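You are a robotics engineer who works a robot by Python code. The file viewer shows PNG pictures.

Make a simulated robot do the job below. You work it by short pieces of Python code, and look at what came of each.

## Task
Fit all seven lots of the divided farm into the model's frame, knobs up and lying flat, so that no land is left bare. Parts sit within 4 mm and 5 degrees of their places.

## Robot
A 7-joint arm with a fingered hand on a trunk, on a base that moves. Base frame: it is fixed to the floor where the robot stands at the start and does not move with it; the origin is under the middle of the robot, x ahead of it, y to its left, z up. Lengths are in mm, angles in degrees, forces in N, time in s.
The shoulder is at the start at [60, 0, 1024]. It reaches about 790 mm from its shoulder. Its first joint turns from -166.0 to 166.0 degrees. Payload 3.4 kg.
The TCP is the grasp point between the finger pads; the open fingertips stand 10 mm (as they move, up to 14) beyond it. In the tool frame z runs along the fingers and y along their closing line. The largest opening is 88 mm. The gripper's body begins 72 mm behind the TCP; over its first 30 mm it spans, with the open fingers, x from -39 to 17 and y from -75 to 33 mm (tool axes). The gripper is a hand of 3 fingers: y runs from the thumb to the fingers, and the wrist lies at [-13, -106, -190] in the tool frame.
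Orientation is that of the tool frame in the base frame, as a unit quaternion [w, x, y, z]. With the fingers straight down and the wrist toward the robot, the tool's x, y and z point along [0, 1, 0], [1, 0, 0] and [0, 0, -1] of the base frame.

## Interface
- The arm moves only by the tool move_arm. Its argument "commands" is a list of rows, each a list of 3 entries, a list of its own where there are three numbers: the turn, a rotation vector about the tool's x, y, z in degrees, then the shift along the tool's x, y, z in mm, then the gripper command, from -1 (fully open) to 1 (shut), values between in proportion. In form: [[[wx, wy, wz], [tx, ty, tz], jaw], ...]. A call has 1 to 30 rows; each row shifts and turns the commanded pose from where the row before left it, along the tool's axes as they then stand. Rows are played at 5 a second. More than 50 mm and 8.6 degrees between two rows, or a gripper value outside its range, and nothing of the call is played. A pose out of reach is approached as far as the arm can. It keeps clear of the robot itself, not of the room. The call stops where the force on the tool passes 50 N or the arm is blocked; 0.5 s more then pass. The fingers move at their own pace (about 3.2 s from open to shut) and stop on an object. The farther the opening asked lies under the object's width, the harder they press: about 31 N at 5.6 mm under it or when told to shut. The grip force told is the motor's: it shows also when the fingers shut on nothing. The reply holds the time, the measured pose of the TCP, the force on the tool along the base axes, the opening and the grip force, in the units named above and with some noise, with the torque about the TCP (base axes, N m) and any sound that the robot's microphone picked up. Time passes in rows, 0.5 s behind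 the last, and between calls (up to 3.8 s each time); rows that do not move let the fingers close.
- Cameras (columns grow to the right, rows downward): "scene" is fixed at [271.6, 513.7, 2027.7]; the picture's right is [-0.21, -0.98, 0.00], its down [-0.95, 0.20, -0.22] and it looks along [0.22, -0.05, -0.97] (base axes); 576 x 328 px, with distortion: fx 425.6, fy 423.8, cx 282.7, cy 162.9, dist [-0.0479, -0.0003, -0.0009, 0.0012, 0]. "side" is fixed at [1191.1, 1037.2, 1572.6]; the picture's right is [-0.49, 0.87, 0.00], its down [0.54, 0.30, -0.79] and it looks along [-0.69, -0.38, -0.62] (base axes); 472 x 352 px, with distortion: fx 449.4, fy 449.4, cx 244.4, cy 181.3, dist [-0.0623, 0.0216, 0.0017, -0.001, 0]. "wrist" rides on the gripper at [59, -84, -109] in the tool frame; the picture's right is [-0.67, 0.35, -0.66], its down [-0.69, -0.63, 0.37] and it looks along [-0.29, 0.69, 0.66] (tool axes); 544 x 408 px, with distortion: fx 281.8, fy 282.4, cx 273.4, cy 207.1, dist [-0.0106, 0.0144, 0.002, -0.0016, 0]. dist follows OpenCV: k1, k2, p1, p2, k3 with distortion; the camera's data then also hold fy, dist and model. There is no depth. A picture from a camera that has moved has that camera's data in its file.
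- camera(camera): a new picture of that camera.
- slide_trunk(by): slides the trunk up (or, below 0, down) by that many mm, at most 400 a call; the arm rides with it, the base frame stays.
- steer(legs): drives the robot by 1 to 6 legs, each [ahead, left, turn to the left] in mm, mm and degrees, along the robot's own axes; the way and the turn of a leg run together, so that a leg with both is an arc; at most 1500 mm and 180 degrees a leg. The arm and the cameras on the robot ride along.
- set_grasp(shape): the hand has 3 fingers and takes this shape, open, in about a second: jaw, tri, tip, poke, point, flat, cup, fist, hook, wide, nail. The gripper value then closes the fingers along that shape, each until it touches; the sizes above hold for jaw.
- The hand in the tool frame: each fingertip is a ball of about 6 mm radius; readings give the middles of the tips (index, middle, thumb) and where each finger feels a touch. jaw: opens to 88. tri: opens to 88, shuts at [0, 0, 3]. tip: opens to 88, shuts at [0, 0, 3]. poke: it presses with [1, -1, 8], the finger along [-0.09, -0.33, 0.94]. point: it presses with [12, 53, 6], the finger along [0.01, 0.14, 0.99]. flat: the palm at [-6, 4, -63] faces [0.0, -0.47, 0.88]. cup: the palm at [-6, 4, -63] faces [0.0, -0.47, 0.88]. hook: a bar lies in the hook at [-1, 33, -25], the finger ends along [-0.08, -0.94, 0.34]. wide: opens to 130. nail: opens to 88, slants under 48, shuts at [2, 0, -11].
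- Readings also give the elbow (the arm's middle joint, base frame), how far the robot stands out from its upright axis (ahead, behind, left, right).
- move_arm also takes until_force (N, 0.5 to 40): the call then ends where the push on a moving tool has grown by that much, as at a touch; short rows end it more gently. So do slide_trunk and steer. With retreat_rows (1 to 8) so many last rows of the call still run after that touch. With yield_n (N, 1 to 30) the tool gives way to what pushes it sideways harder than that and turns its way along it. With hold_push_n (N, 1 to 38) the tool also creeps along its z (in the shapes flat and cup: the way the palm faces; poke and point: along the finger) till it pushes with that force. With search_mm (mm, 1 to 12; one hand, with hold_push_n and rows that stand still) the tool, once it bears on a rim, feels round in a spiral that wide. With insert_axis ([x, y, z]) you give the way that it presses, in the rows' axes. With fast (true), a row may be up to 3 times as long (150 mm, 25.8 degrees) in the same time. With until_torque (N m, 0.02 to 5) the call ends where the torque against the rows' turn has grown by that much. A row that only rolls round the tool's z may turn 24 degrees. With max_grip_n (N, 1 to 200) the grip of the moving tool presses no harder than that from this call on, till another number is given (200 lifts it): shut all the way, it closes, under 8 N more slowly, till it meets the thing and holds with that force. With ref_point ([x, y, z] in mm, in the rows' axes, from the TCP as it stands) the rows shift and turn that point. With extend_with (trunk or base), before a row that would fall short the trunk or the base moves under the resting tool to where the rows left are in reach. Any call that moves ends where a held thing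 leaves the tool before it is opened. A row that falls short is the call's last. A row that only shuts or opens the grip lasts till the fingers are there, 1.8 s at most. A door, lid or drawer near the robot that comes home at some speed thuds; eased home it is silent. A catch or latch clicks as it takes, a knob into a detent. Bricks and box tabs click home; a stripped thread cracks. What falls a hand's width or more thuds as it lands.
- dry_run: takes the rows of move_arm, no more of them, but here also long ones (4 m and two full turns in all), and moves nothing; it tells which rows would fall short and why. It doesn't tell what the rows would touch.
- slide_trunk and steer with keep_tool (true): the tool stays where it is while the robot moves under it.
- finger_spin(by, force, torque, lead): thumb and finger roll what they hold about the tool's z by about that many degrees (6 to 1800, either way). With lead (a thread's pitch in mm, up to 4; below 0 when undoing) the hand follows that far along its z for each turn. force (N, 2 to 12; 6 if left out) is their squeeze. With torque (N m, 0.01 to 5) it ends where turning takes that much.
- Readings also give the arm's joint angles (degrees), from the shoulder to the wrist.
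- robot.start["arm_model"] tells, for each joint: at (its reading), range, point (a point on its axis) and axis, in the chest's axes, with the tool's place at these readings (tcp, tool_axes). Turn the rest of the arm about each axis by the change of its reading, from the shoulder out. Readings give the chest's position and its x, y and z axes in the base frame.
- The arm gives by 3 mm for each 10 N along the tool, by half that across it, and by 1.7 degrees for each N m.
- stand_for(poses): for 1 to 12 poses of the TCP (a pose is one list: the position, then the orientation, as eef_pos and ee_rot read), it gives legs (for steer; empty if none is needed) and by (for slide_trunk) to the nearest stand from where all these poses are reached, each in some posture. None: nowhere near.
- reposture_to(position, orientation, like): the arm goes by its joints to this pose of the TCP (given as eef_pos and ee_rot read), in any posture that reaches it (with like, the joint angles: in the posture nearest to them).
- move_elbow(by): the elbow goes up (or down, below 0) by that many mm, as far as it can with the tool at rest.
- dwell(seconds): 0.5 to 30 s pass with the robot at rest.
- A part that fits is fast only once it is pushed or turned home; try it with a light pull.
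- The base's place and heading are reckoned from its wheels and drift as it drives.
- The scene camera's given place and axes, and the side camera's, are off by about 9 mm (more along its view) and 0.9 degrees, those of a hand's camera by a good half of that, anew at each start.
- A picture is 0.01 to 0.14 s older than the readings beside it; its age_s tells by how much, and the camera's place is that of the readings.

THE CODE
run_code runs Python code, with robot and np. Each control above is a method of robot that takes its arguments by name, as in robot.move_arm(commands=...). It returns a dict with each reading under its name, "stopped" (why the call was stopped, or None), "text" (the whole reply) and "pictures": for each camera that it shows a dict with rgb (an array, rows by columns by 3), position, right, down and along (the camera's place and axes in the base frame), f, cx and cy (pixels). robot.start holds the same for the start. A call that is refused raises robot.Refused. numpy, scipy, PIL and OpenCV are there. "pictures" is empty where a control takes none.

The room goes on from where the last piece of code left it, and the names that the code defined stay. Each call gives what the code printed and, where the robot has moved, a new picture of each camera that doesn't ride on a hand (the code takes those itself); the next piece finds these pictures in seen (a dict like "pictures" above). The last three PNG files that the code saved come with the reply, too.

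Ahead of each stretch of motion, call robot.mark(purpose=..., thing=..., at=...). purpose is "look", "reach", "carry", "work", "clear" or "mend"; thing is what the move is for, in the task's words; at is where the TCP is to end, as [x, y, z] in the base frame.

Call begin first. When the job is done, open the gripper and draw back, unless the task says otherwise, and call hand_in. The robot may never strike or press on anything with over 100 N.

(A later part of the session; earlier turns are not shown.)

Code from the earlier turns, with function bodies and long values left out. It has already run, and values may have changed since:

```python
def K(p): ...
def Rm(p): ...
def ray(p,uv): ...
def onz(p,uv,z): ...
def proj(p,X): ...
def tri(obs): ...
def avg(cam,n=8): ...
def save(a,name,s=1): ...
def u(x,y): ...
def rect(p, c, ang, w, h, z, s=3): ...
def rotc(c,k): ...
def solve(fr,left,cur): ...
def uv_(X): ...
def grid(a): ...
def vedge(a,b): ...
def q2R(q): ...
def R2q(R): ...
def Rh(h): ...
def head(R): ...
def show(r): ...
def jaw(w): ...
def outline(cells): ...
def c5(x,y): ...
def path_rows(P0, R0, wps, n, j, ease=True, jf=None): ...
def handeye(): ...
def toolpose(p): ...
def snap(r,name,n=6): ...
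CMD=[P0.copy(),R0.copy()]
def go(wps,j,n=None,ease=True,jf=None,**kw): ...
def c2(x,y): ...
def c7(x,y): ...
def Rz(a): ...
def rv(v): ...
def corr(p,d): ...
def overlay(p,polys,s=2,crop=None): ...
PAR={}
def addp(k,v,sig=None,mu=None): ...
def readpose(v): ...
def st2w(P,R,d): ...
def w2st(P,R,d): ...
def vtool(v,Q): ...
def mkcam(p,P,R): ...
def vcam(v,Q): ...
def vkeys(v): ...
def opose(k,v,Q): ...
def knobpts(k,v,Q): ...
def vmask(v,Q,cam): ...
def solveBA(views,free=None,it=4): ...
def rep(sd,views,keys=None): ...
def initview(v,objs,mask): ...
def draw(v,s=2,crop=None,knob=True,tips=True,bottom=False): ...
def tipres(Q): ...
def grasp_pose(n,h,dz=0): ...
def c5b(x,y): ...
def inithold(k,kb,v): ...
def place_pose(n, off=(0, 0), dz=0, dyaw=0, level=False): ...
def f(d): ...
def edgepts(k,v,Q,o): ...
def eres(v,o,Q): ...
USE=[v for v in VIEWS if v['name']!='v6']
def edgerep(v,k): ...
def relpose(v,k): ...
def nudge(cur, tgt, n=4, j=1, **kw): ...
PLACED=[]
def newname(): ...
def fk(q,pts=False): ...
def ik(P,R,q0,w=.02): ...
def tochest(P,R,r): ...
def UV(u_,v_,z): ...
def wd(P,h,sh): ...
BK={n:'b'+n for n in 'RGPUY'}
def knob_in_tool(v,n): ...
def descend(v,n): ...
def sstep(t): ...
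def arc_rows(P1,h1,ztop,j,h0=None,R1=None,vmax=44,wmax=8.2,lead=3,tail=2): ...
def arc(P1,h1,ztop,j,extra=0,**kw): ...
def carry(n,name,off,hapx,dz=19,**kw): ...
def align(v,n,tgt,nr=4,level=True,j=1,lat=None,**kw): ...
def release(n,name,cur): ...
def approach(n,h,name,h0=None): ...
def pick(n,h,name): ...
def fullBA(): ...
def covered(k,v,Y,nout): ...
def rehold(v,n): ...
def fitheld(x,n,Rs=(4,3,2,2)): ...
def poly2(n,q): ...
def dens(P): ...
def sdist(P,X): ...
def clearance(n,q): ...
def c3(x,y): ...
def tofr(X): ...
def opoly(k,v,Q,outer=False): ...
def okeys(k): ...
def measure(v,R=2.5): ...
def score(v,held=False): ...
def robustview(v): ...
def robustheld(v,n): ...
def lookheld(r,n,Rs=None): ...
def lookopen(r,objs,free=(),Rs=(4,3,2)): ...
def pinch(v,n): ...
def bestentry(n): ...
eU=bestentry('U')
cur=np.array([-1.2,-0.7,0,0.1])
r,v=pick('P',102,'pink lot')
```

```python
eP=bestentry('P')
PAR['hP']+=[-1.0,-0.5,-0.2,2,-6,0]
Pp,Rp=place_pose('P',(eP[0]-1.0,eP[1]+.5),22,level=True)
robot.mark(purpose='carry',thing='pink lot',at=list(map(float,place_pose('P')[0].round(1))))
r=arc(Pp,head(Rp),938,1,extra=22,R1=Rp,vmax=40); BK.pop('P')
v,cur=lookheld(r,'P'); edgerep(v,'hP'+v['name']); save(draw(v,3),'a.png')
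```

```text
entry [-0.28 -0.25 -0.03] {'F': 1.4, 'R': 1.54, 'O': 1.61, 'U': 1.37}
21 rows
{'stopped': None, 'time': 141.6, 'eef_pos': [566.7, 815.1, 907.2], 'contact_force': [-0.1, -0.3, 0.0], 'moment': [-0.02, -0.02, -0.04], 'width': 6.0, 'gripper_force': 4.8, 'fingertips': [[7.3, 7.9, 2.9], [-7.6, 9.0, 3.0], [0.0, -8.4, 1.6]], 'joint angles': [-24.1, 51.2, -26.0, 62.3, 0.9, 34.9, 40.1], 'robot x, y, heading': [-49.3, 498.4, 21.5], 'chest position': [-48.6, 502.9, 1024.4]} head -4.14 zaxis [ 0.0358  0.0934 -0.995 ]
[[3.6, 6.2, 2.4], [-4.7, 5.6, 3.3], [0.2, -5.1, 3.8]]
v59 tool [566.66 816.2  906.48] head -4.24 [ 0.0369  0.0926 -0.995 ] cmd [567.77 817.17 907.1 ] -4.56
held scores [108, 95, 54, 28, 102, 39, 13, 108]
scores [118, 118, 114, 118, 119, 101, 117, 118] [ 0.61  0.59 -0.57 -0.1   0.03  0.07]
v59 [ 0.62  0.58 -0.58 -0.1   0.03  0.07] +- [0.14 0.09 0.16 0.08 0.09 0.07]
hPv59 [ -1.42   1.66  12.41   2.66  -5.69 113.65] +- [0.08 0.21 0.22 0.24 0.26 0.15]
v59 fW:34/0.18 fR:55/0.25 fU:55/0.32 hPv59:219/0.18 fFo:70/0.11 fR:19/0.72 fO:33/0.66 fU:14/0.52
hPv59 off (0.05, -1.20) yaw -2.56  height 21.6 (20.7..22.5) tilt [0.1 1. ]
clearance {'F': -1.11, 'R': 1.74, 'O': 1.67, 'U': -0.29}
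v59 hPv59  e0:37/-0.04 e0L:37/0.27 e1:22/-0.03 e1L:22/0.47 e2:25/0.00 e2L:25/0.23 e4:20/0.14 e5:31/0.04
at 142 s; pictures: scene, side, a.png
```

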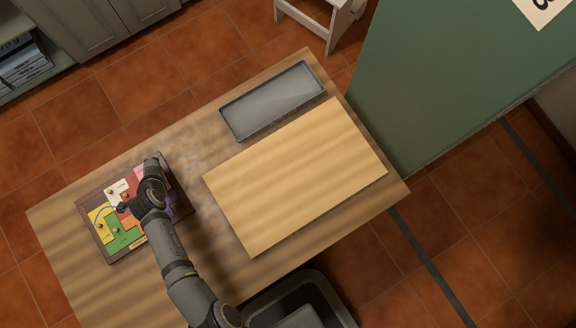

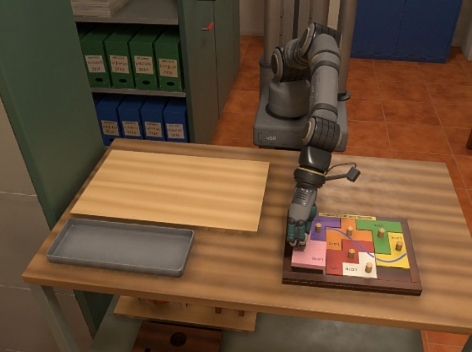

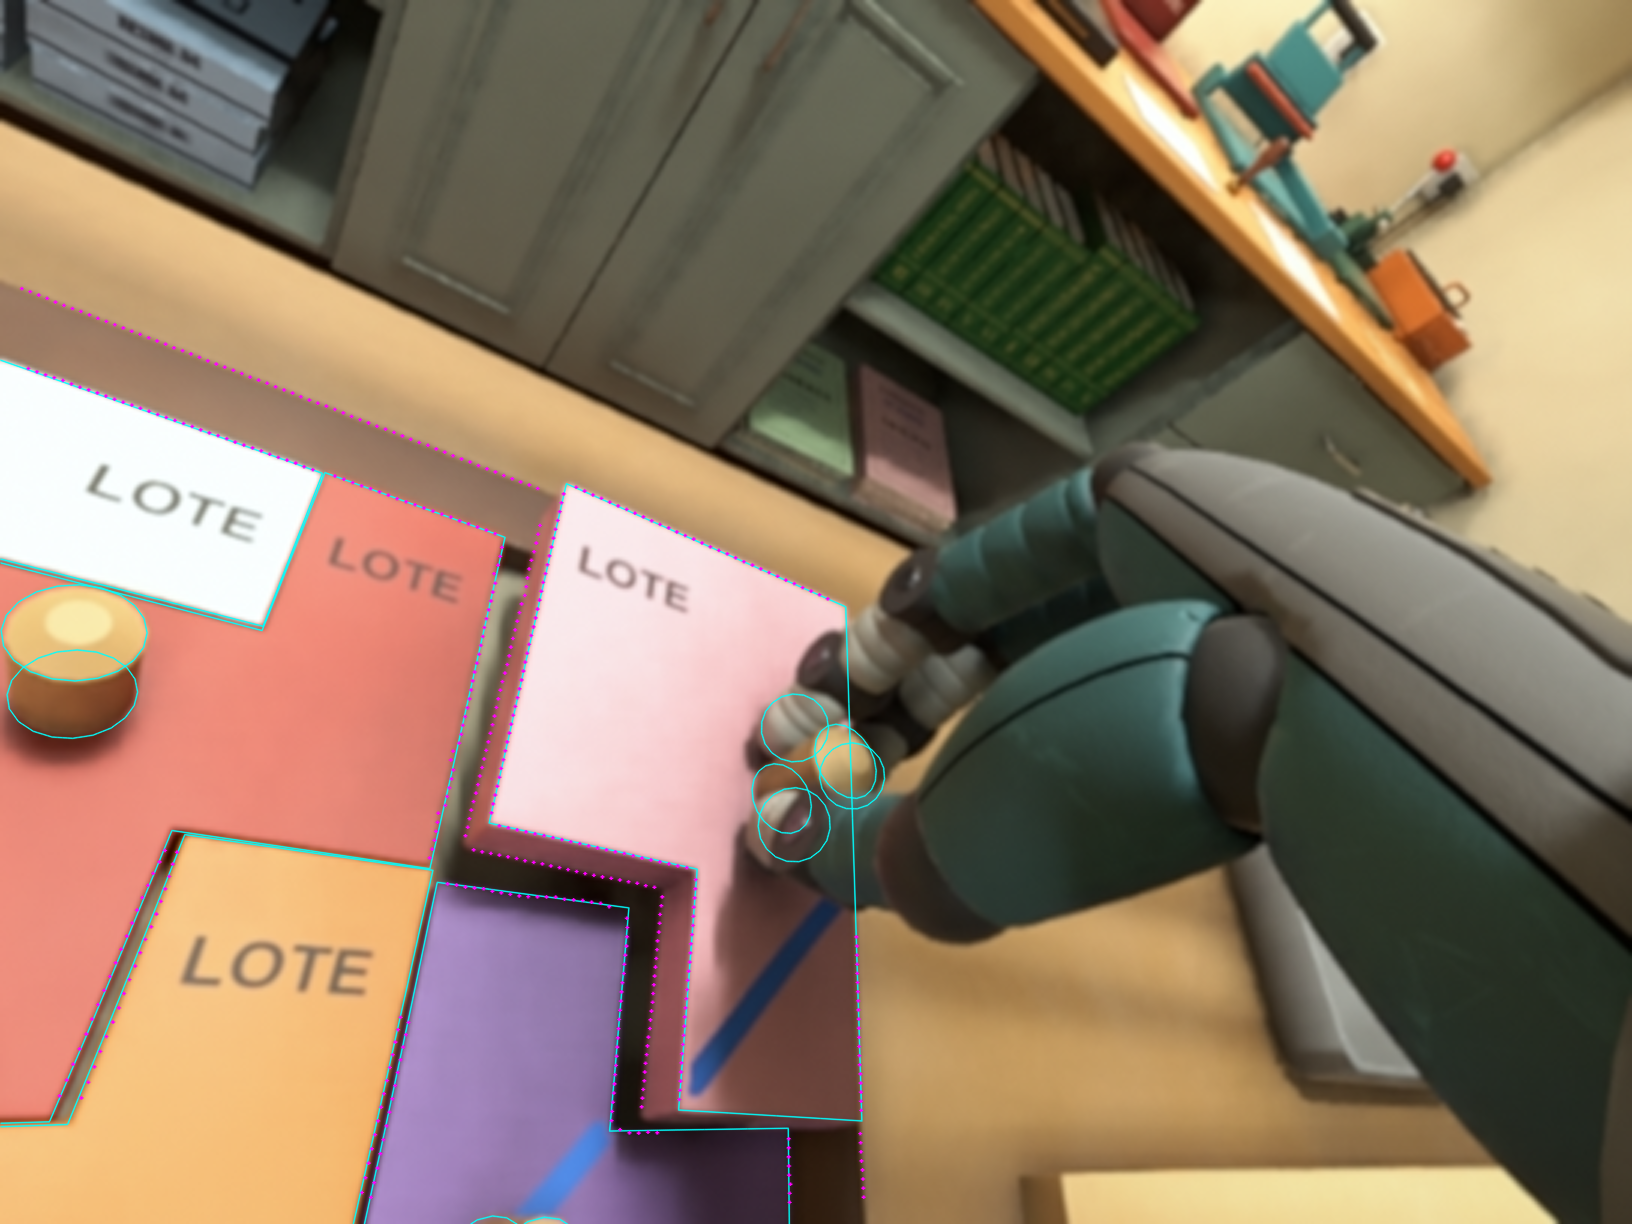

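```python
r=align(v,'P',[eP[0],eP[1]+.2,13.5,eP[2]],nr=3,lat=2)
v,cur=lookheld(r,'P'); save(draw(v,3),'a.png')
if min(clearance('P',cur[[0,1,3]]).values())>0 and cur[2]>11.8:
    r=align(v,'P',[eP[0]-.2,eP[1],0,eP[2]],nr=6,level=False,lat=1,until_force=3)
    v,cur=lookheld(r,'P'); save(draw(v,3),'b.png'); save(v['p']['rgb'],'c.png',3)
```

```text
step [ 0.58  0.55 -8.15] [ 0.28 -0.99  2.53]
{'stopped': None, 'time': 142.7, 'eef_pos': [569.7, 816.9, 898.3], 'contact_force': [-0.7, 0.2, -0.7], 'moment': [-0.02, 0.03, -0.01], 'width': 6.3, 'gripper_force': 5.8, 'fingertips': [[7.3, 7.9, 2.9], [-7.6, 9.0, 3.0], [-1.1, -10.2, 2.4]], 'joint angles': [-23.3, 50.8, -24.7, 64.7, 0.9, 30.8, 37.7], 'robot x, y, heading': [-49.3, 498.4, 21.5], 'chest position': [-48.6, 502.9, 1024.4]} head -1.69 zaxis [ 0.0522  0.101  -0.9935]
[[4.5, 6.0, 3.2], [-4.7, 5.5, 3.2], [-1.0, -4.9, 3.0]]
v60 tool [568.19 816.77 898.68] head -1.66 [ 0.0524  0.1001 -0.9936] cmd [568.35 817.72 898.94] -2.04
held scores [110, 65, 110, 110, 56, 110, 60, 110]
scores [128, 128, 65, 75, 59, 123, 66, 77] [-0.75 -1.42  0.32 -0.15  0.04  0.04]
v60 [-0.76 -1.43  0.33 -0.14  0.04  0.04] +- [0.1  0.07 0.14 0.07 0.09 0.07]
hPv60 [ -1.71   1.51  12.46   2.41  -5.51 115.75] +- [0.09 0.21 0.22 0.25 0.25 0.15]
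v60 fW:38/0.17 fR:54/0.44 fU:53/0.37 hPv60:221/0.16 fFo:73/0.13 fR:19/0.23 fO:36/0.41 fU:17/0.55
hPv60 off (1.03, 0.47) yaw 2.04  height 13.6 (13.2..14.0) tilt [ 0.  -0.4]
clearance {'F': -1.65, 'R': 1.08, 'O': 3.5, 'U': 0.44}
at 143 s; pictures: scene, side, a.png
```

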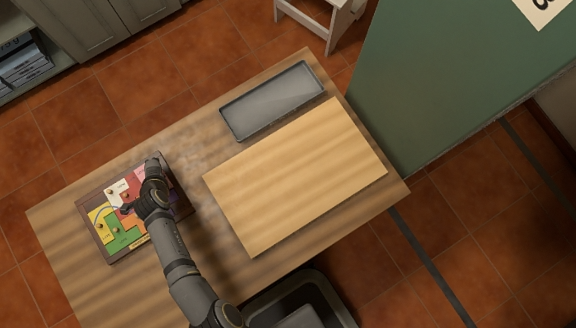

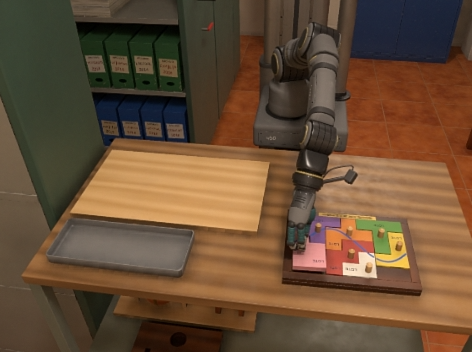

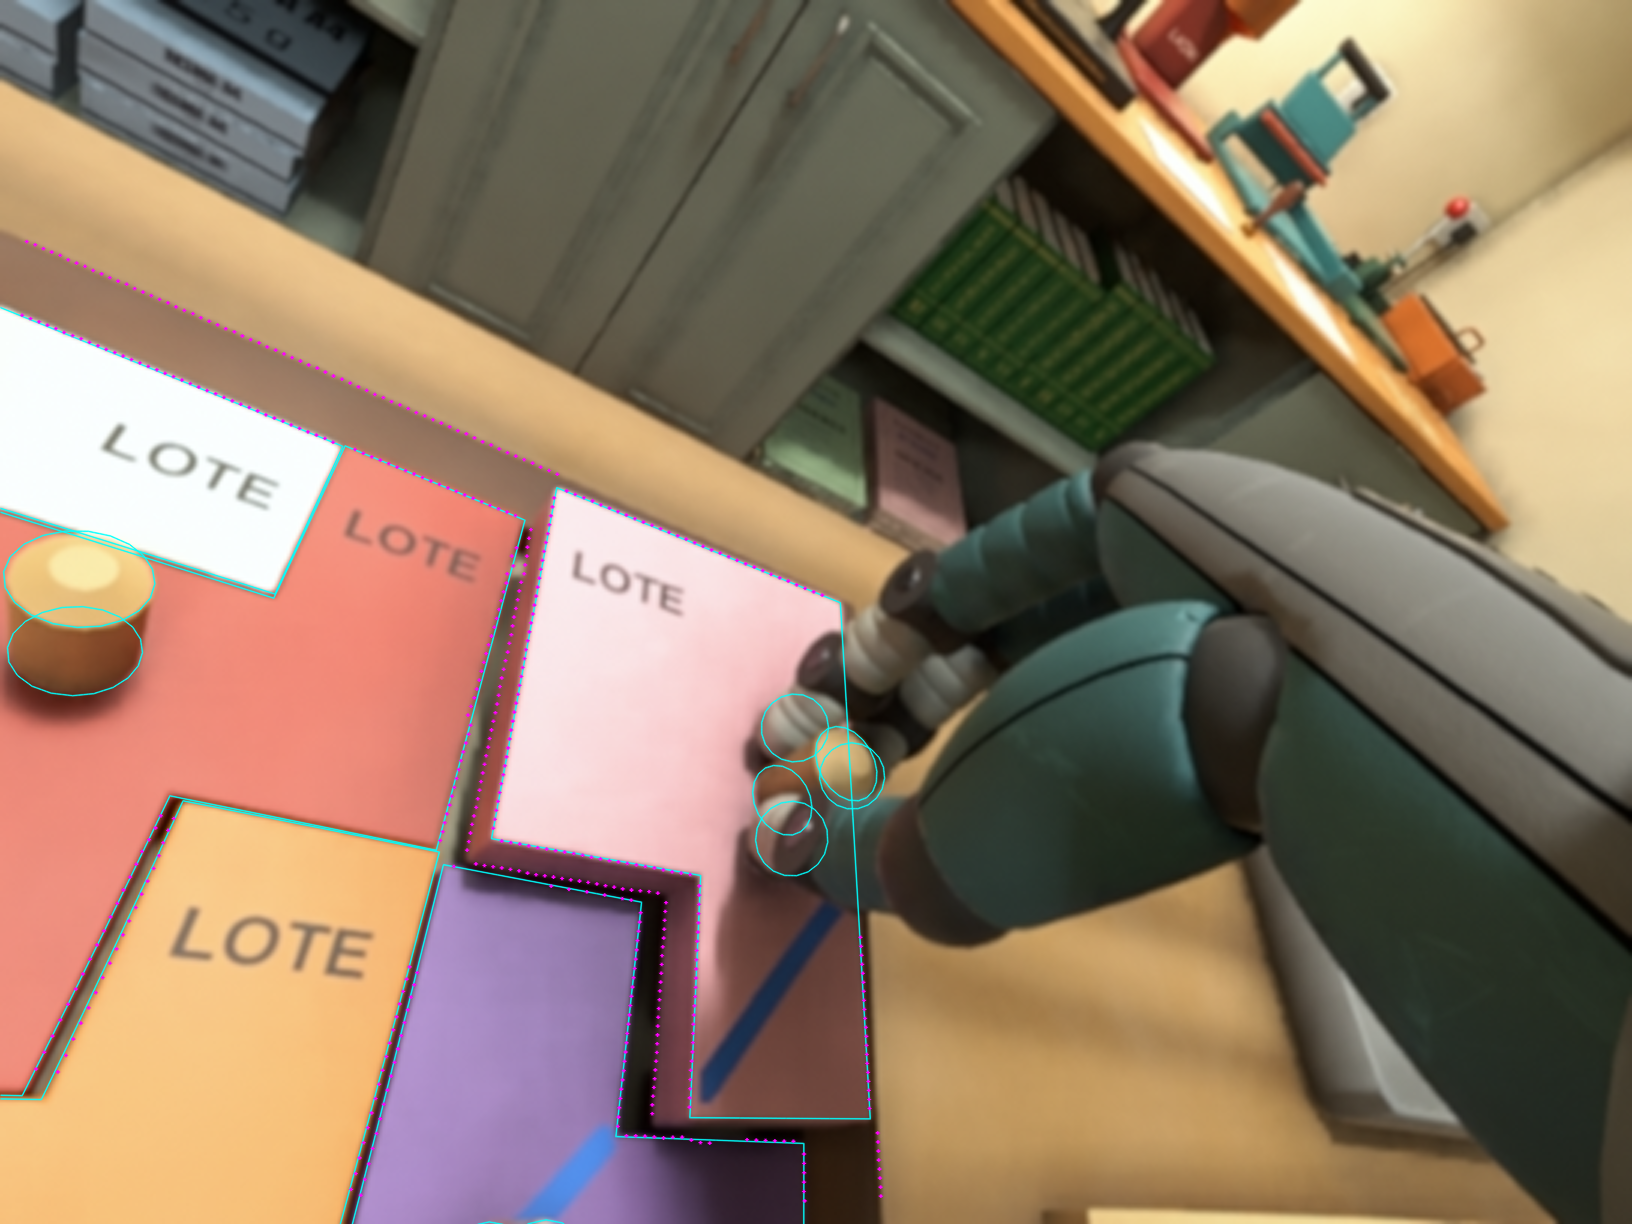

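```python
r=align(v,'P',[eP[0],eP[1],12.5,eP[2]],nr=3,lat=3,level=False)
v,cur=lookheld(r,'P'); save(draw(v,3),'a.png')
if min(clearance('P',cur[[0,1,3]]).values())>0 and cur[2]>11.3:
    r=align(v,'P',[eP[0]-.2,eP[1],4,eP[2]],nr=5,level=False,lat=1,until_force=3)
    v,cur=lookheld(r,'P'); save(draw(v,3),'b.png')
```

```text
step [-1.14  1.02 -1.08] [ 0.    0.   -2.07]
{'stopped': None, 'time': 143.6, 'eef_pos': [566.7, 816.1, 897.4], 'contact_force': [-0.5, 0.4, -0.2], 'moment': [-0.01, 0.04, 0.03], 'width': 6.6, 'gripper_force': 5.1, 'fingertips': [[7.3, 7.9, 2.9], [-7.6, 9.0, 3.0], [-1.1, -10.2, 2.4]], 'joint angles': [-24.9, 51.4, -26.6, 64.6, 0.5, 31.7, 40.8], 'robot x, y, heading': [-49.3, 498.4, 21.5], 'chest position': [-48.6, 503.0, 1024.4]} head -3.79 zaxis [ 0.0553  0.0957 -0.9939]
[[5.0, 5.5, 2.9], [-5.3, 7.0, 3.6], [-1.3, -4.9, 3.0]]
v61 tool [566.72 817.32 897.36] head -3.69 [ 0.0567  0.0942 -0.9939] cmd [567.21 818.75 897.87] -4.11
held scores [108, 108, 108, 108, 108, 108, 36, 108]
scores [131, 131, 133, 129, 129, 128, 133, 131] [ 0.16 -0.34 -0.05 -0.02 -0.04 -0.07]
v61 [ 0.16 -0.34 -0.05 -0.02 -0.04 -0.07] +- [0.26 0.11 0.18 0.08 0.09 0.07]
hPv61 [ -1.7    1.55  12.39   2.21  -5.65 115.75] +- [0.09 0.21 0.22 0.25 0.25 0.15]
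v61 fW:37/0.16 fR:56/0.22 fU:30/0.09 hPv61:221/0.20 fFo:122/0.09 fR:19/0.44 fO:36/0.52 fU:17/0.67
hPv61 off (0.12, -1.34) yaw -0.16  height 12.4 (11.7..13.0) tilt [-0.3 -0.6]
clearance {'F': 0.91, 'R': 2.08, 'O': 1.98, 'U': 0.25}
step [ 0.78  0.97 -8.38] [-0.   -0.    0.13]
{'stopped': None, 'time': 145.0, 'eef_pos': [567.8, 817.9, 888.8], 'contact_force': [-0.8, -0.3, -0.4], 'moment': [0.02, -0.02, 0.02], 'width': 7.1, 'gripper_force': 4.9, 'fingertips': [[7.3, 7.9, 2.9], [-7.0, 9.5, 2.4], [0.0, -9.8, 2.3]], 'joint angles': [-25.0, 52.5, -26.5, 64.2, 0.6, 31.0, 41.3], 'robot x, y, heading': [-49.3, 498.4, 21.5], 'chest position': [-48.6, 502.9, 1024.4]} head -3.79 zaxis [ 0.0553  0.0957 -0.9939]
[[4.0, 5.7, 3.4], [-4.2, 6.9, 3.4], [-0.3, -6.3, 2.7]]
v62 tool [567.57 818.03 889.77] head -3.78 [ 0.0543  0.0953 -0.994 ] cmd [567.99 819.72 889.49] -3.98
held scores [88, 88, 88, 88, 88, 88, 28, 88]
scores [107, 107, 101, 109, 109, 102, 105, 107] [-0.35 -0.42  0.4  -0.    0.03  0.06]
v62 [-0.35 -0.42  0.42 -0.01  0.03  0.07] +- [0.08 0.08 0.14 0.07 0.09 0.08]
hPv62 [ -1.26   1.83  12.36   0.75  -5.07 115.76] +- [0.1  0.23 0.24 0.3  0.29 0.16]
v62 fW:39/0.10 fR:20/0.09 fU:19/0.19 hPv62:195/0.16 fFo:128/0.16 fR:19/0.36 fO:37/0.49 fU:19/0.93
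hPv62 off (-1.53, 0.47) yaw -0.11  height 4.3 (2.4..6.3) tilt [-0.3 -2.1]
clearance {'F': 0.61, 'R': 0.36, 'O': 0.68, 'U': 0.27}
at 145 s; pictures: scene, side, a.png, b.png
```

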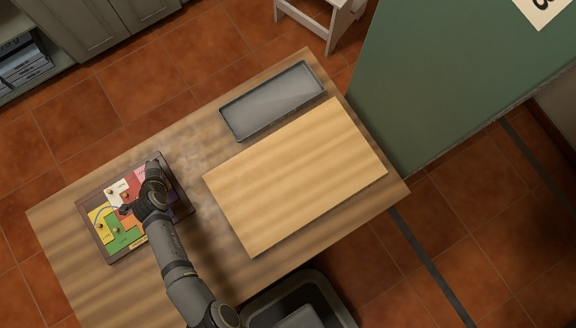

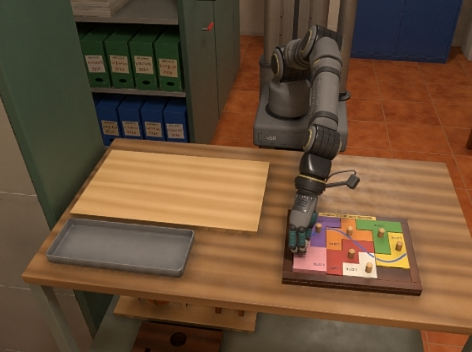

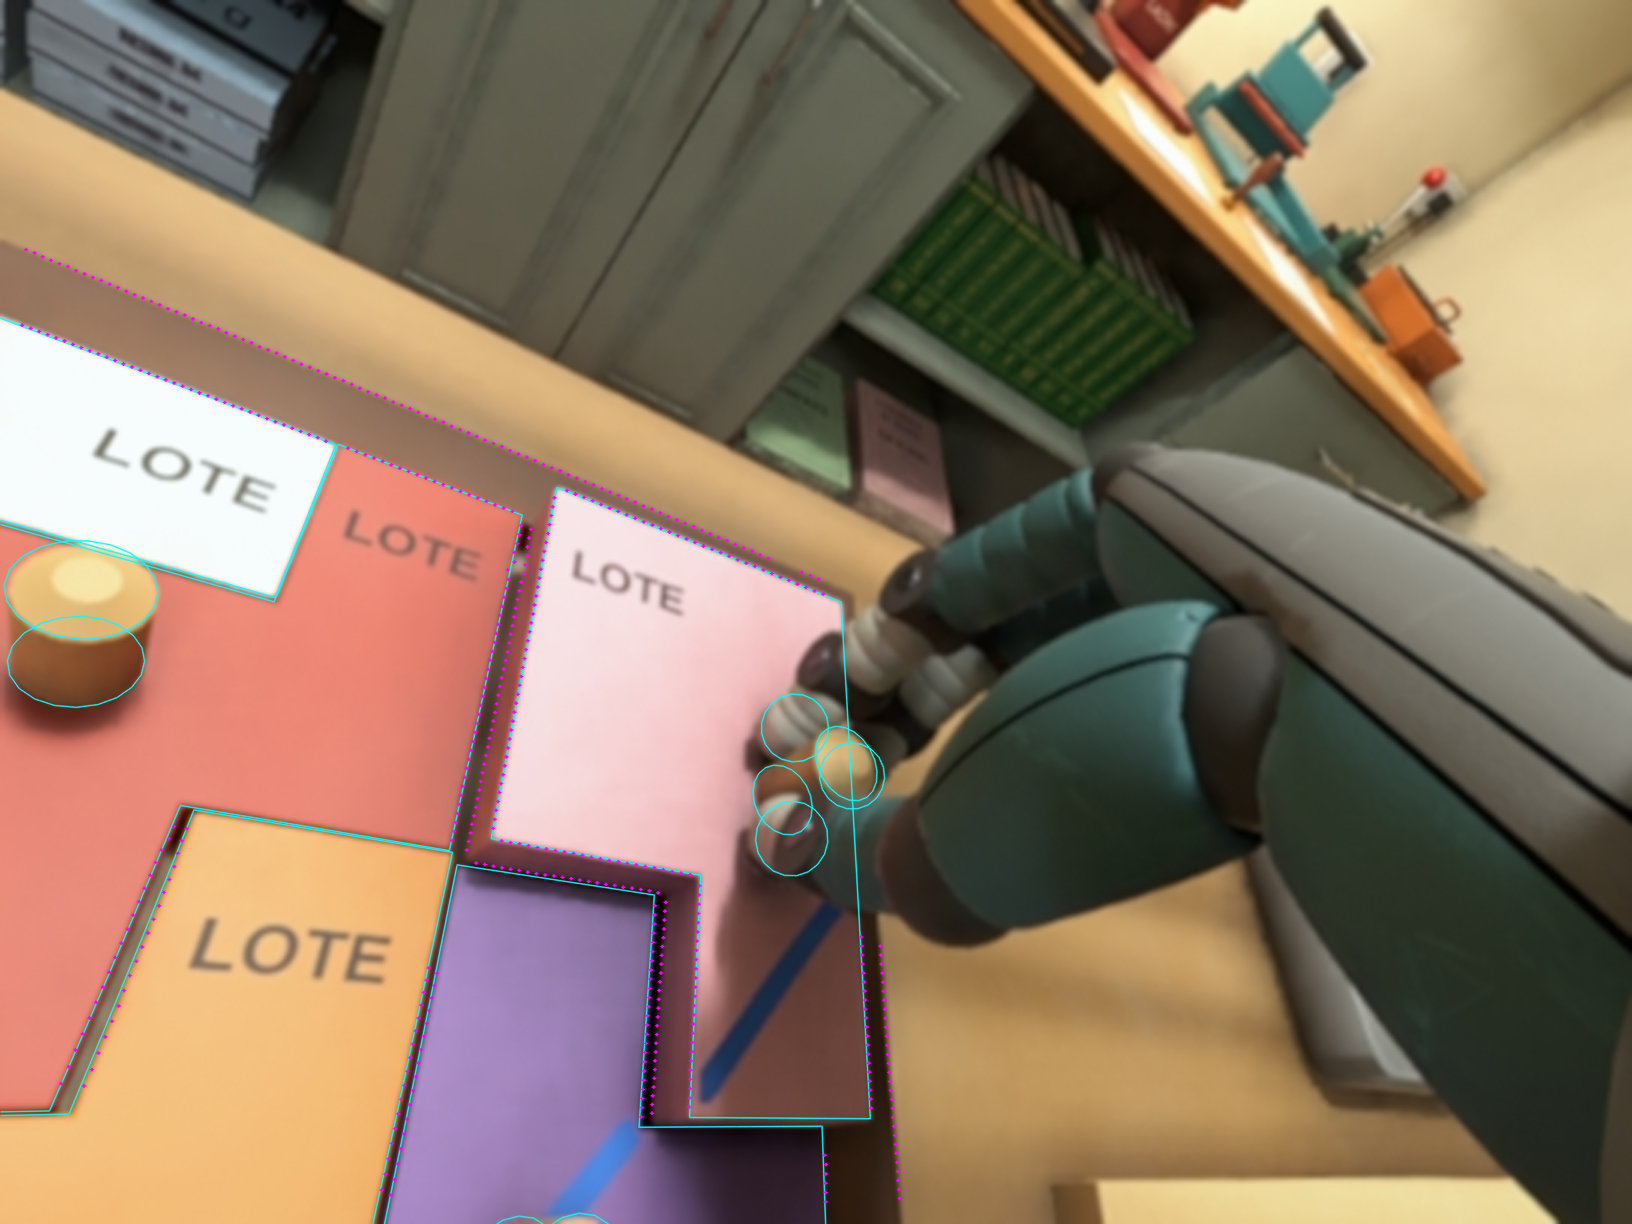

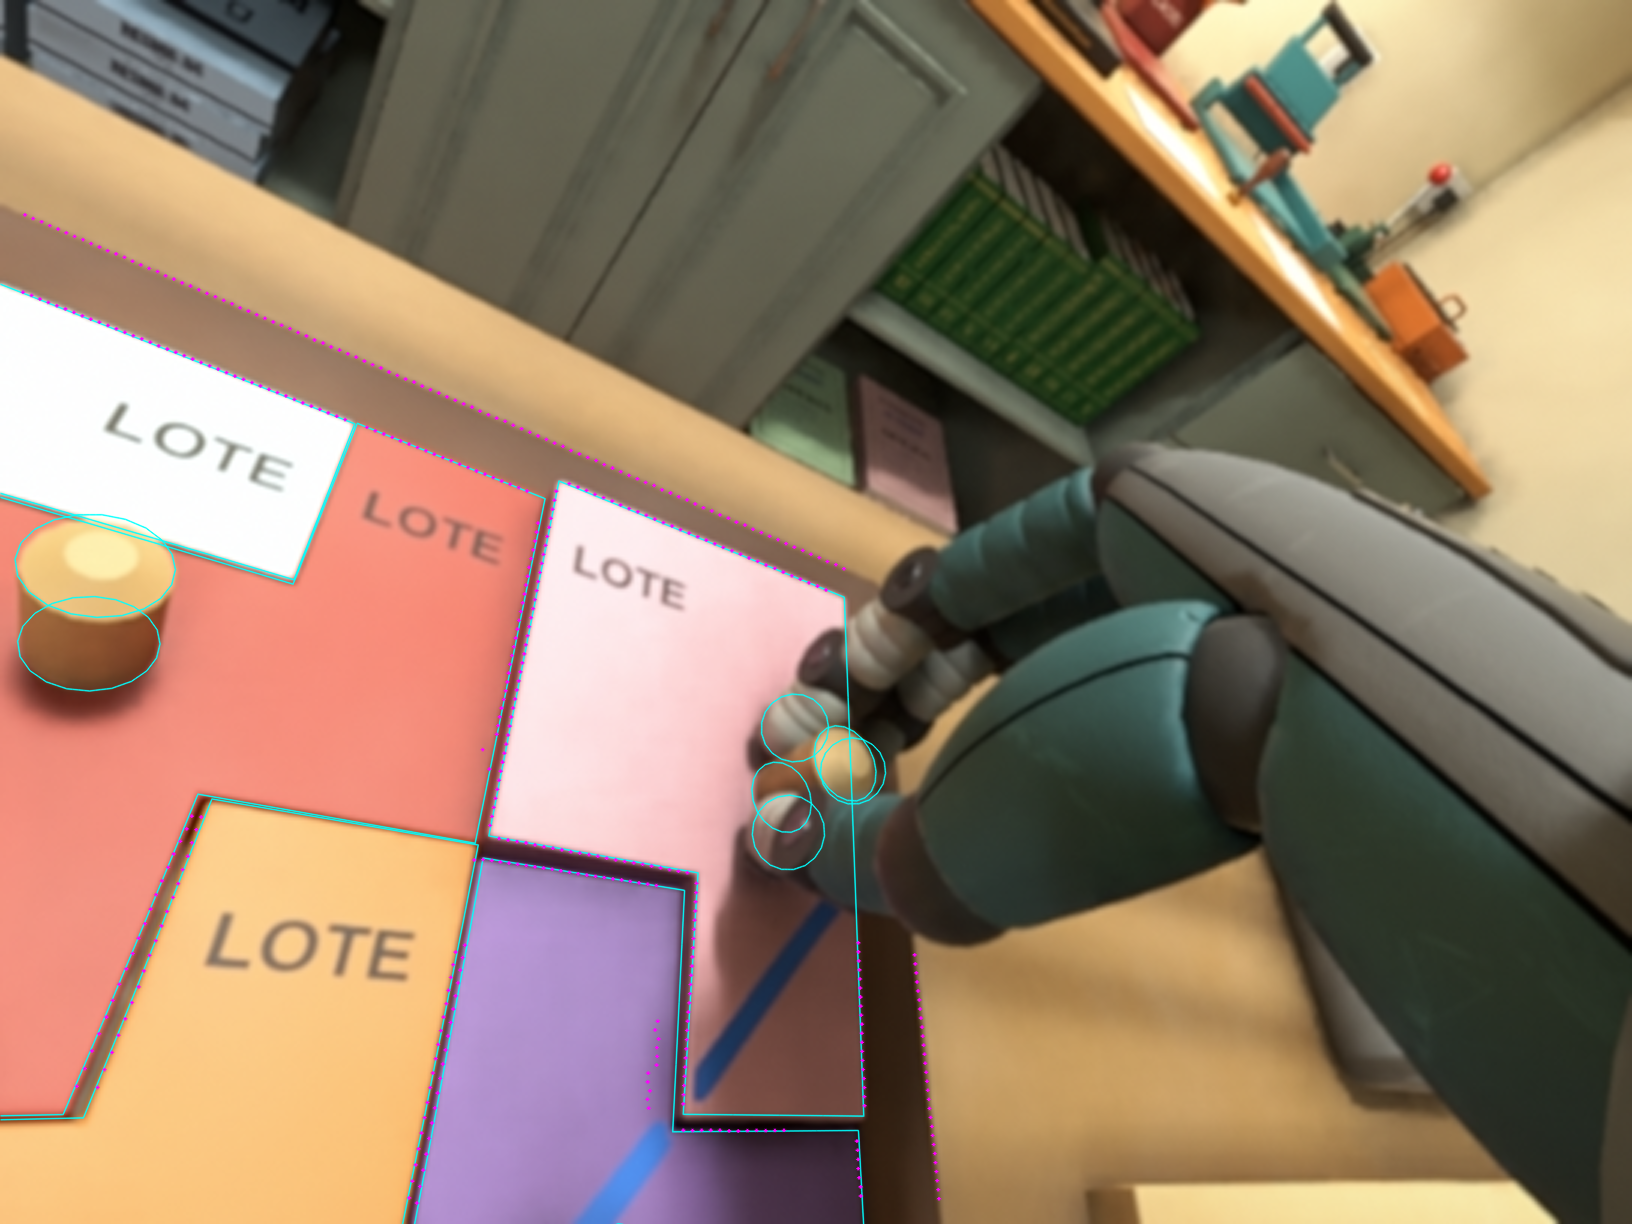

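```python
r=align(v,'P',[-0.6,-0.3,-0.4,0],nr=3,level=True,lat=2)
v,cur=lookheld(r,'P'); save(draw(v,3),'a.png'); save(v['p']['rgb'],'b.png',3)
```

```text
step [ 0.36 -1.   -4.66] [-0.46  2.04  0.11]
{'stopped': None, 'time': 146.0, 'eef_pos': [567.0, 815.9, 884.1], 'contact_force': [0.2, -0.5, 0.6], 'moment': [0.0, -0.01, -0.01], 'width': 7.2, 'gripper_force': 5.2, 'fingertips': [[7.3, 7.9, 2.9], [-7.0, 10.4, 2.2], [0.0, -9.8, 2.3]], 'joint angles': [-23.2, 53.7, -25.0, 61.7, 1.4, 33.6, 39.8], 'robot x, y, heading': [-49.3, 498.4, 21.5], 'chest position': [-48.7, 502.9, 1024.5]} head -3.77 zaxis [ 0.0213  0.0912 -0.9956]
[[4.1, 5.9, 3.2], [-4.0, 6.9, 3.9], [-0.3, -5.7, 3.1]]
v63 tool [566.6  817.27 883.77] head -3.68 [ 0.0198  0.0903 -0.9957] cmd [568.35 818.72 884.83] -3.85
held scores [89, 89, 72, 45, 89, 88, 38, 89]
scores [102, 102, 105, 102, 95, 105, 106, 95] [ 0.05 -0.14  1.01 -0.    0.01  0.02]
v63 [ 0.05 -0.14  1.01 -0.    0.01  0.02] +- [0.27 0.14 0.18 0.08 0.09 0.08]
hPv63 [ -1.24   1.93  12.38   0.64  -5.23 115.06] +- [0.1  0.23 0.24 0.29 0.29 0.16]
v63 fW:39/0.07 fR:21/0.12 fU:9/0.12 hPv63:167/0.15 fFo:129/0.13 fR:19/0.29 fO:39/0.36 fU:20/0.50
hPv63 off (-0.21, -1.11) yaw -0.83  height 0.1 (-0.1..0.3) tilt [-0.1 -0.2]
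clearance {'F': 0.66, 'R': 1.95, 'O': 1.46, 'U': 0.29}
at 146 s; pictures: scene, side, a.png, b.png
```

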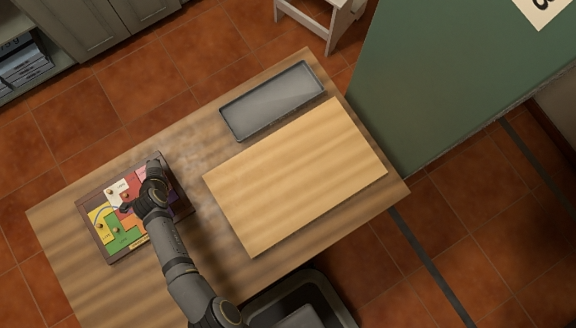

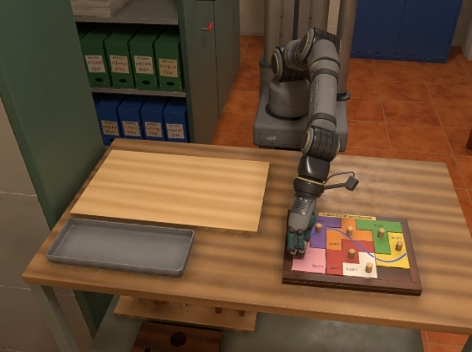

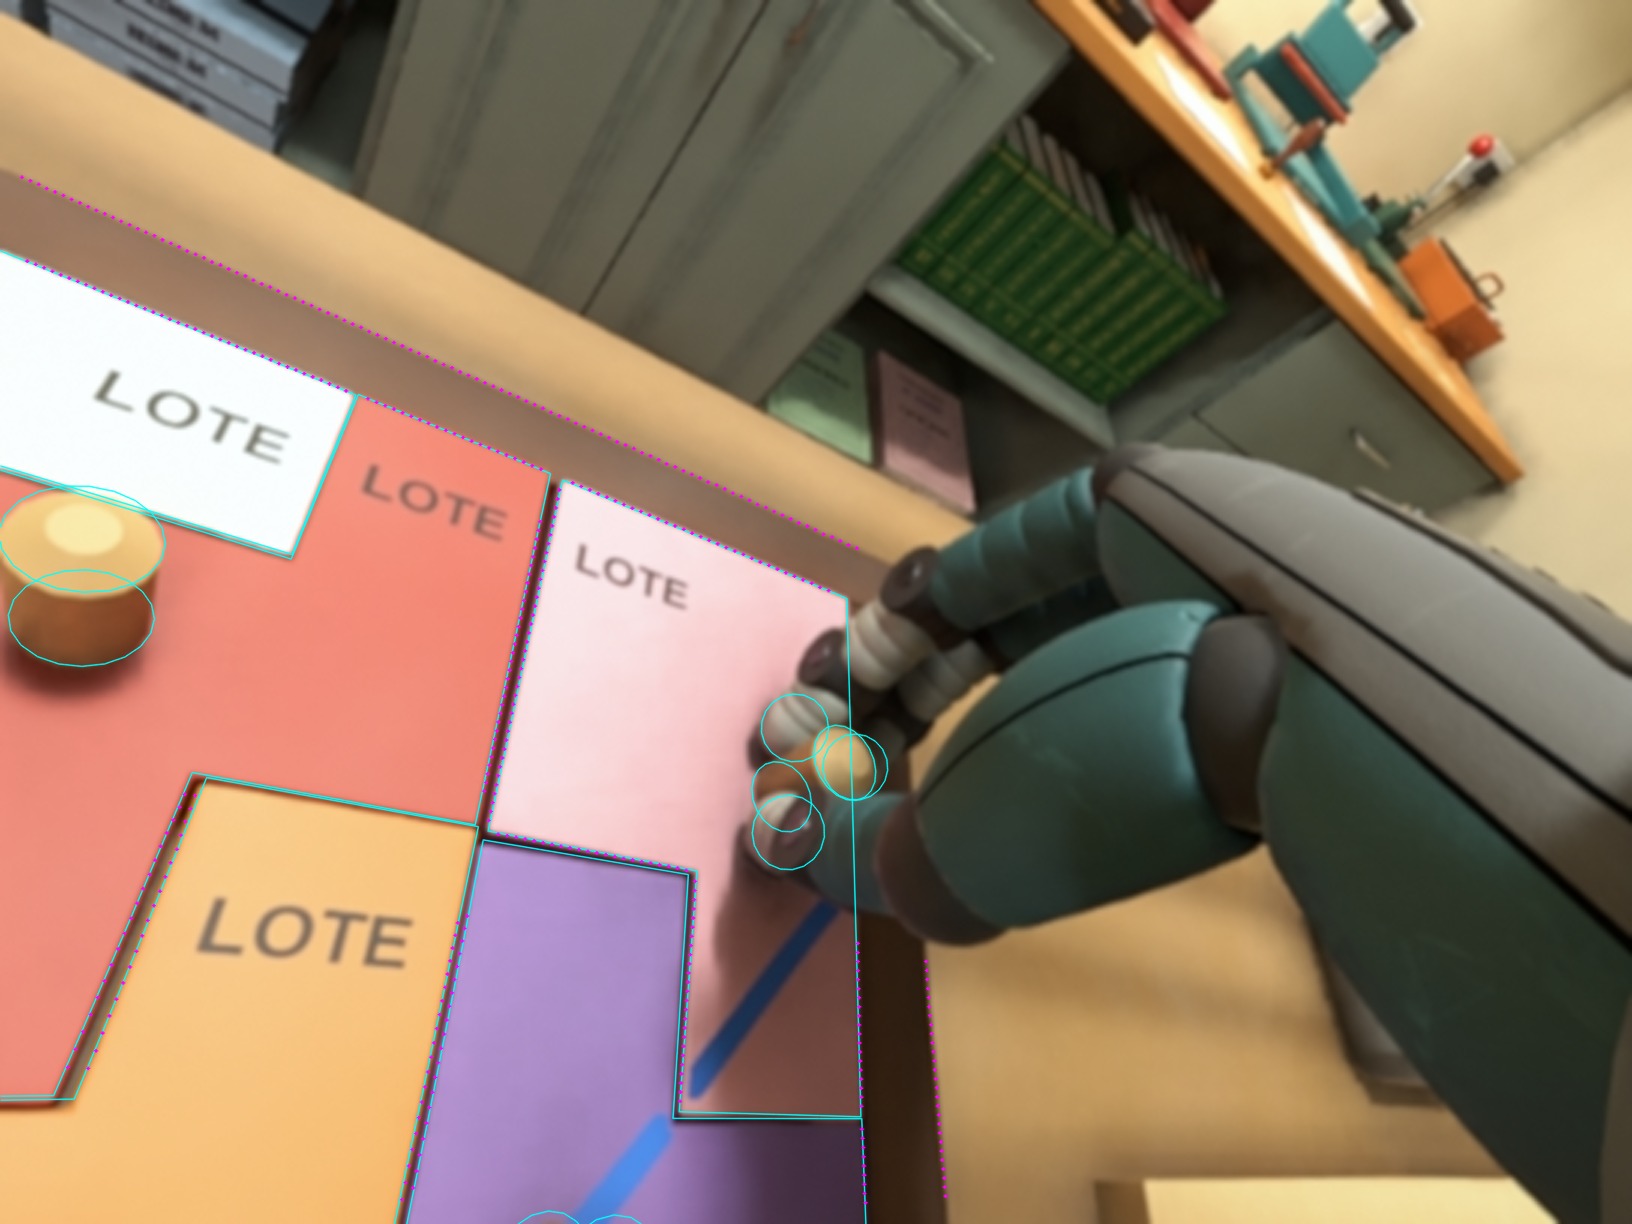

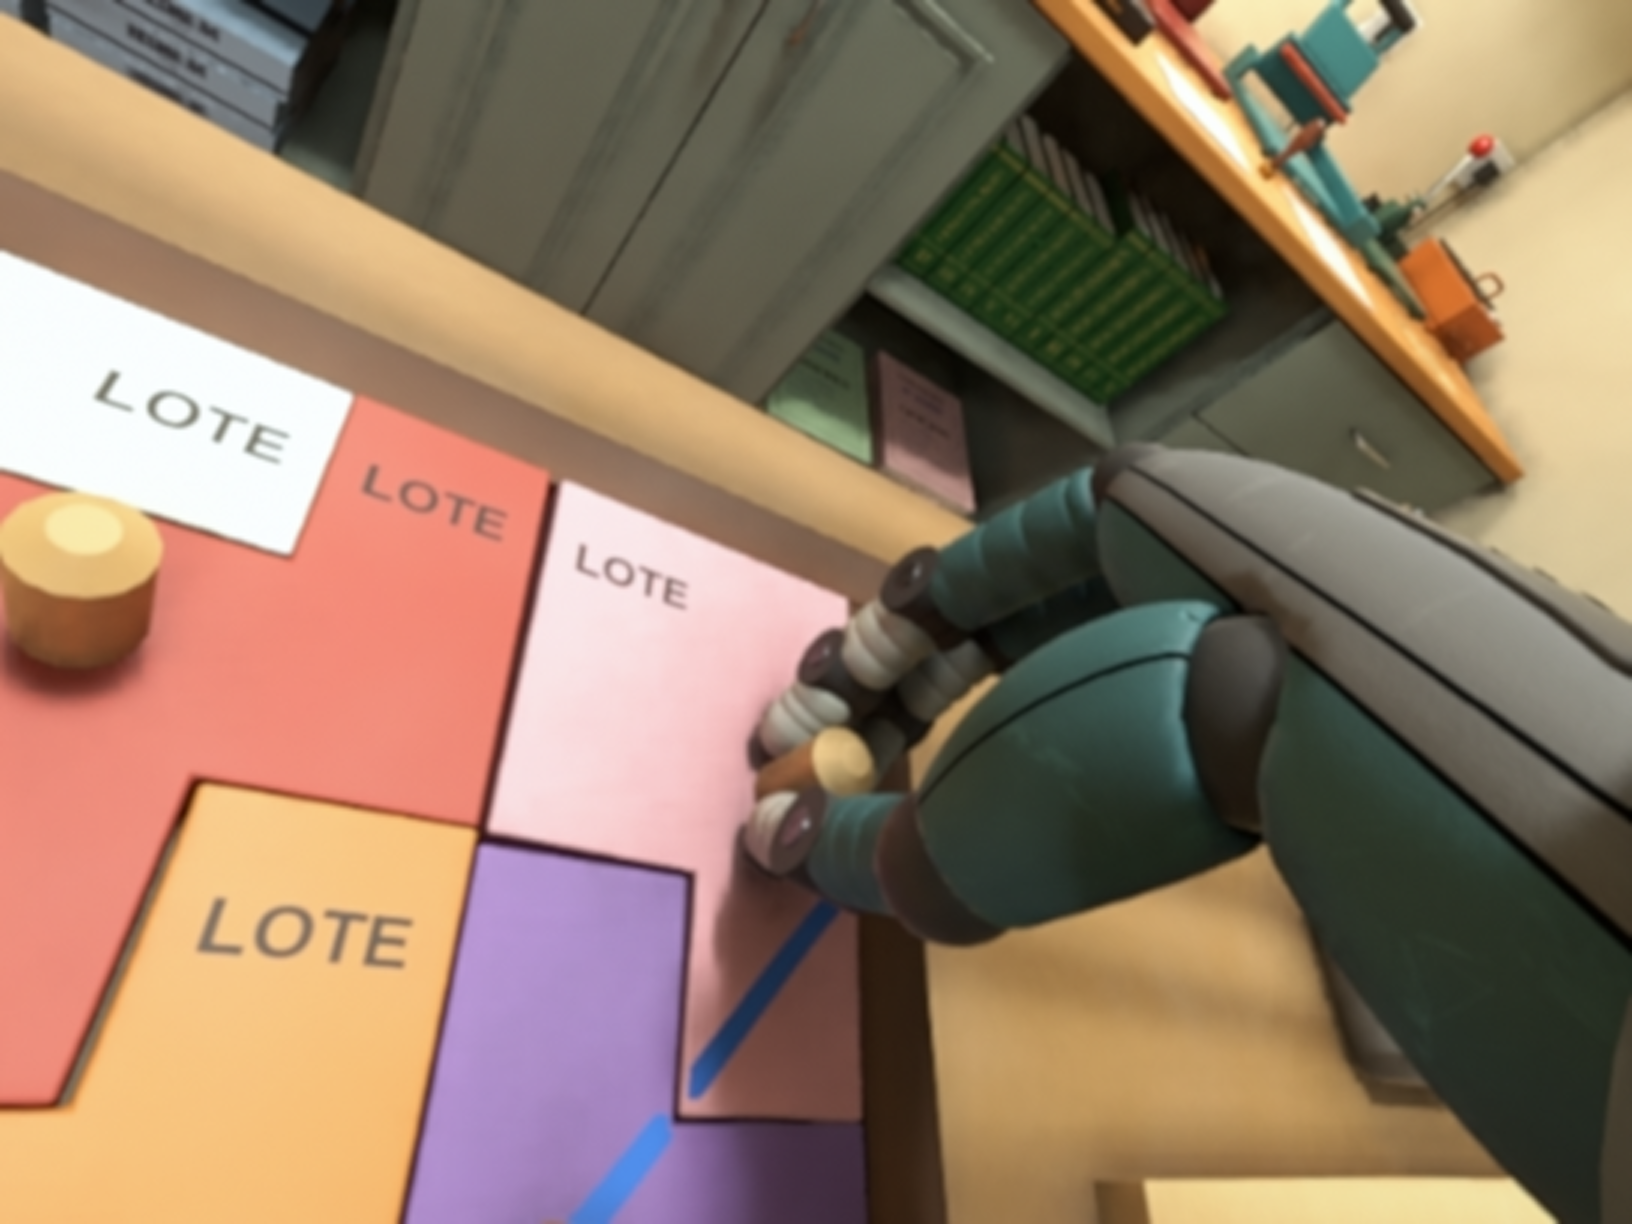

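```python
v=release('P','pink lot',cur)
Pe=UV(660,500,1010)
robot.mark(purpose='clear',thing='pink lot',at=list(map(float,Pe.round(1))))
r=go([(CMD[0]+[0,0,32],-3),(CMD[0]+[-20,-15,70],4),(Pe,30)],-1,n=9,jf=lambda i,n: jaw(30) if i<2 else -1)
if r['width']<78: r=robot.move_arm(commands=[[[0,0,0],[0,0,0],-1]]); show(r)
S2=avg('scene',10); D2=avg('side',10); w=avg('wrist',6)
F=PAR['fF']
save(np.vstack([rect(corr(S2,PAR['sc']),F[:2],F[2]+90,320,240,PAR['zp'][0],2.5),rect(corr(D2,PAR['sd']),F[:2],F[2]+90,320,240,PAR['zp'][0],2.5)]),'a.png')
save(D2['rgb'][195:305,270:435],'b.png',8); save(w['rgb'],'c.png',3)
for n in PLACED: print(n,PAR['f'+n].round(2))
```

```text
{'stopped': None, 'time': 147.6, 'eef_pos': [566.8, 816.2, 884.6], 'contact_force': [-0.3, 1.1, 1.7], 'moment': [-0.02, -0.05, 0.0], 'width': 30.8, 'gripper_force': 0.0, 'fingertips': [[7.4, 20.6, 2.4], [-7.8, 21.8, 3.5], [0.0, -22.8, 3.3]], 'joint angles': [-23.3, 53.6, -25.0, 61.8, 1.3, 33.5, 39.8], 'robot x, y, heading': [-49.3, 498.4, 21.5], 'chest position': [-48.8, 502.9, 1024.5]} head -3.77 zaxis [ 0.0213  0.0912 -0.9956]
v64 tool [566.37 817.61 884.16] head -3.65 [ 0.0208  0.0904 -0.9957] cmd [568.35 818.72 884.83] -3.85
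scores [167, 167, 167, 167, 159, 168, 168, 167] [ 0.07 -0.15  0.84  0.    0.03  0.01]
fP [-0.34 -0.9  -0.88] +- [0.1  0.18 0.16]
v64 [ 0.41 -0.01  0.63 -0.05  0.05  0.04] +- [0.19 0.09 0.15 0.08 0.08 0.07]
v64 fW:40/0.08 fR:21/0.09 fU:9/0.39 fP:44/0.10 fFo:128/0.15 fR:58/0.30 fO:39/0.38 fU:29/0.69 fP:49/0.13
{'stopped': None, 'time': 150.0, 'eef_pos': [446.3, 695.0, 1010.5], 'contact_force': [-0.4, -0.8, 0.6], 'moment': [0.01, 0.01, -0.01], 'width': 81.4, 'gripper_force': 0.1, 'fingertips': [[7.5, 47.9, 3.1], [-8.3, 50.0, 2.3], [0.1, -49.6, 1.2]], 'joint angles': [-3.6, 7.1, -8.4, 103.7, 15.9, 34.1, -23.8], 'robot x, y, heading': [-49.3, 498.4, 21.5], 'chest position': [-48.9, 502.5, 1024.4]} head 30.25 zaxis [-0.0003 -0.0045 -1.    ]
W [ 0.03  0.25 -0.15]
Y [-0.72  0.5  -0.05]
G [-0.84 -0.39  0.63]
R [-1.15  0.6  -0.51]
O [-1.07  1.32 -0.29]
U [-0.77 -0.64  0.11]
P [-0.34 -0.9  -0.88]
at 154 s; pictures: scene, side, a.png, b.png, c.png
```

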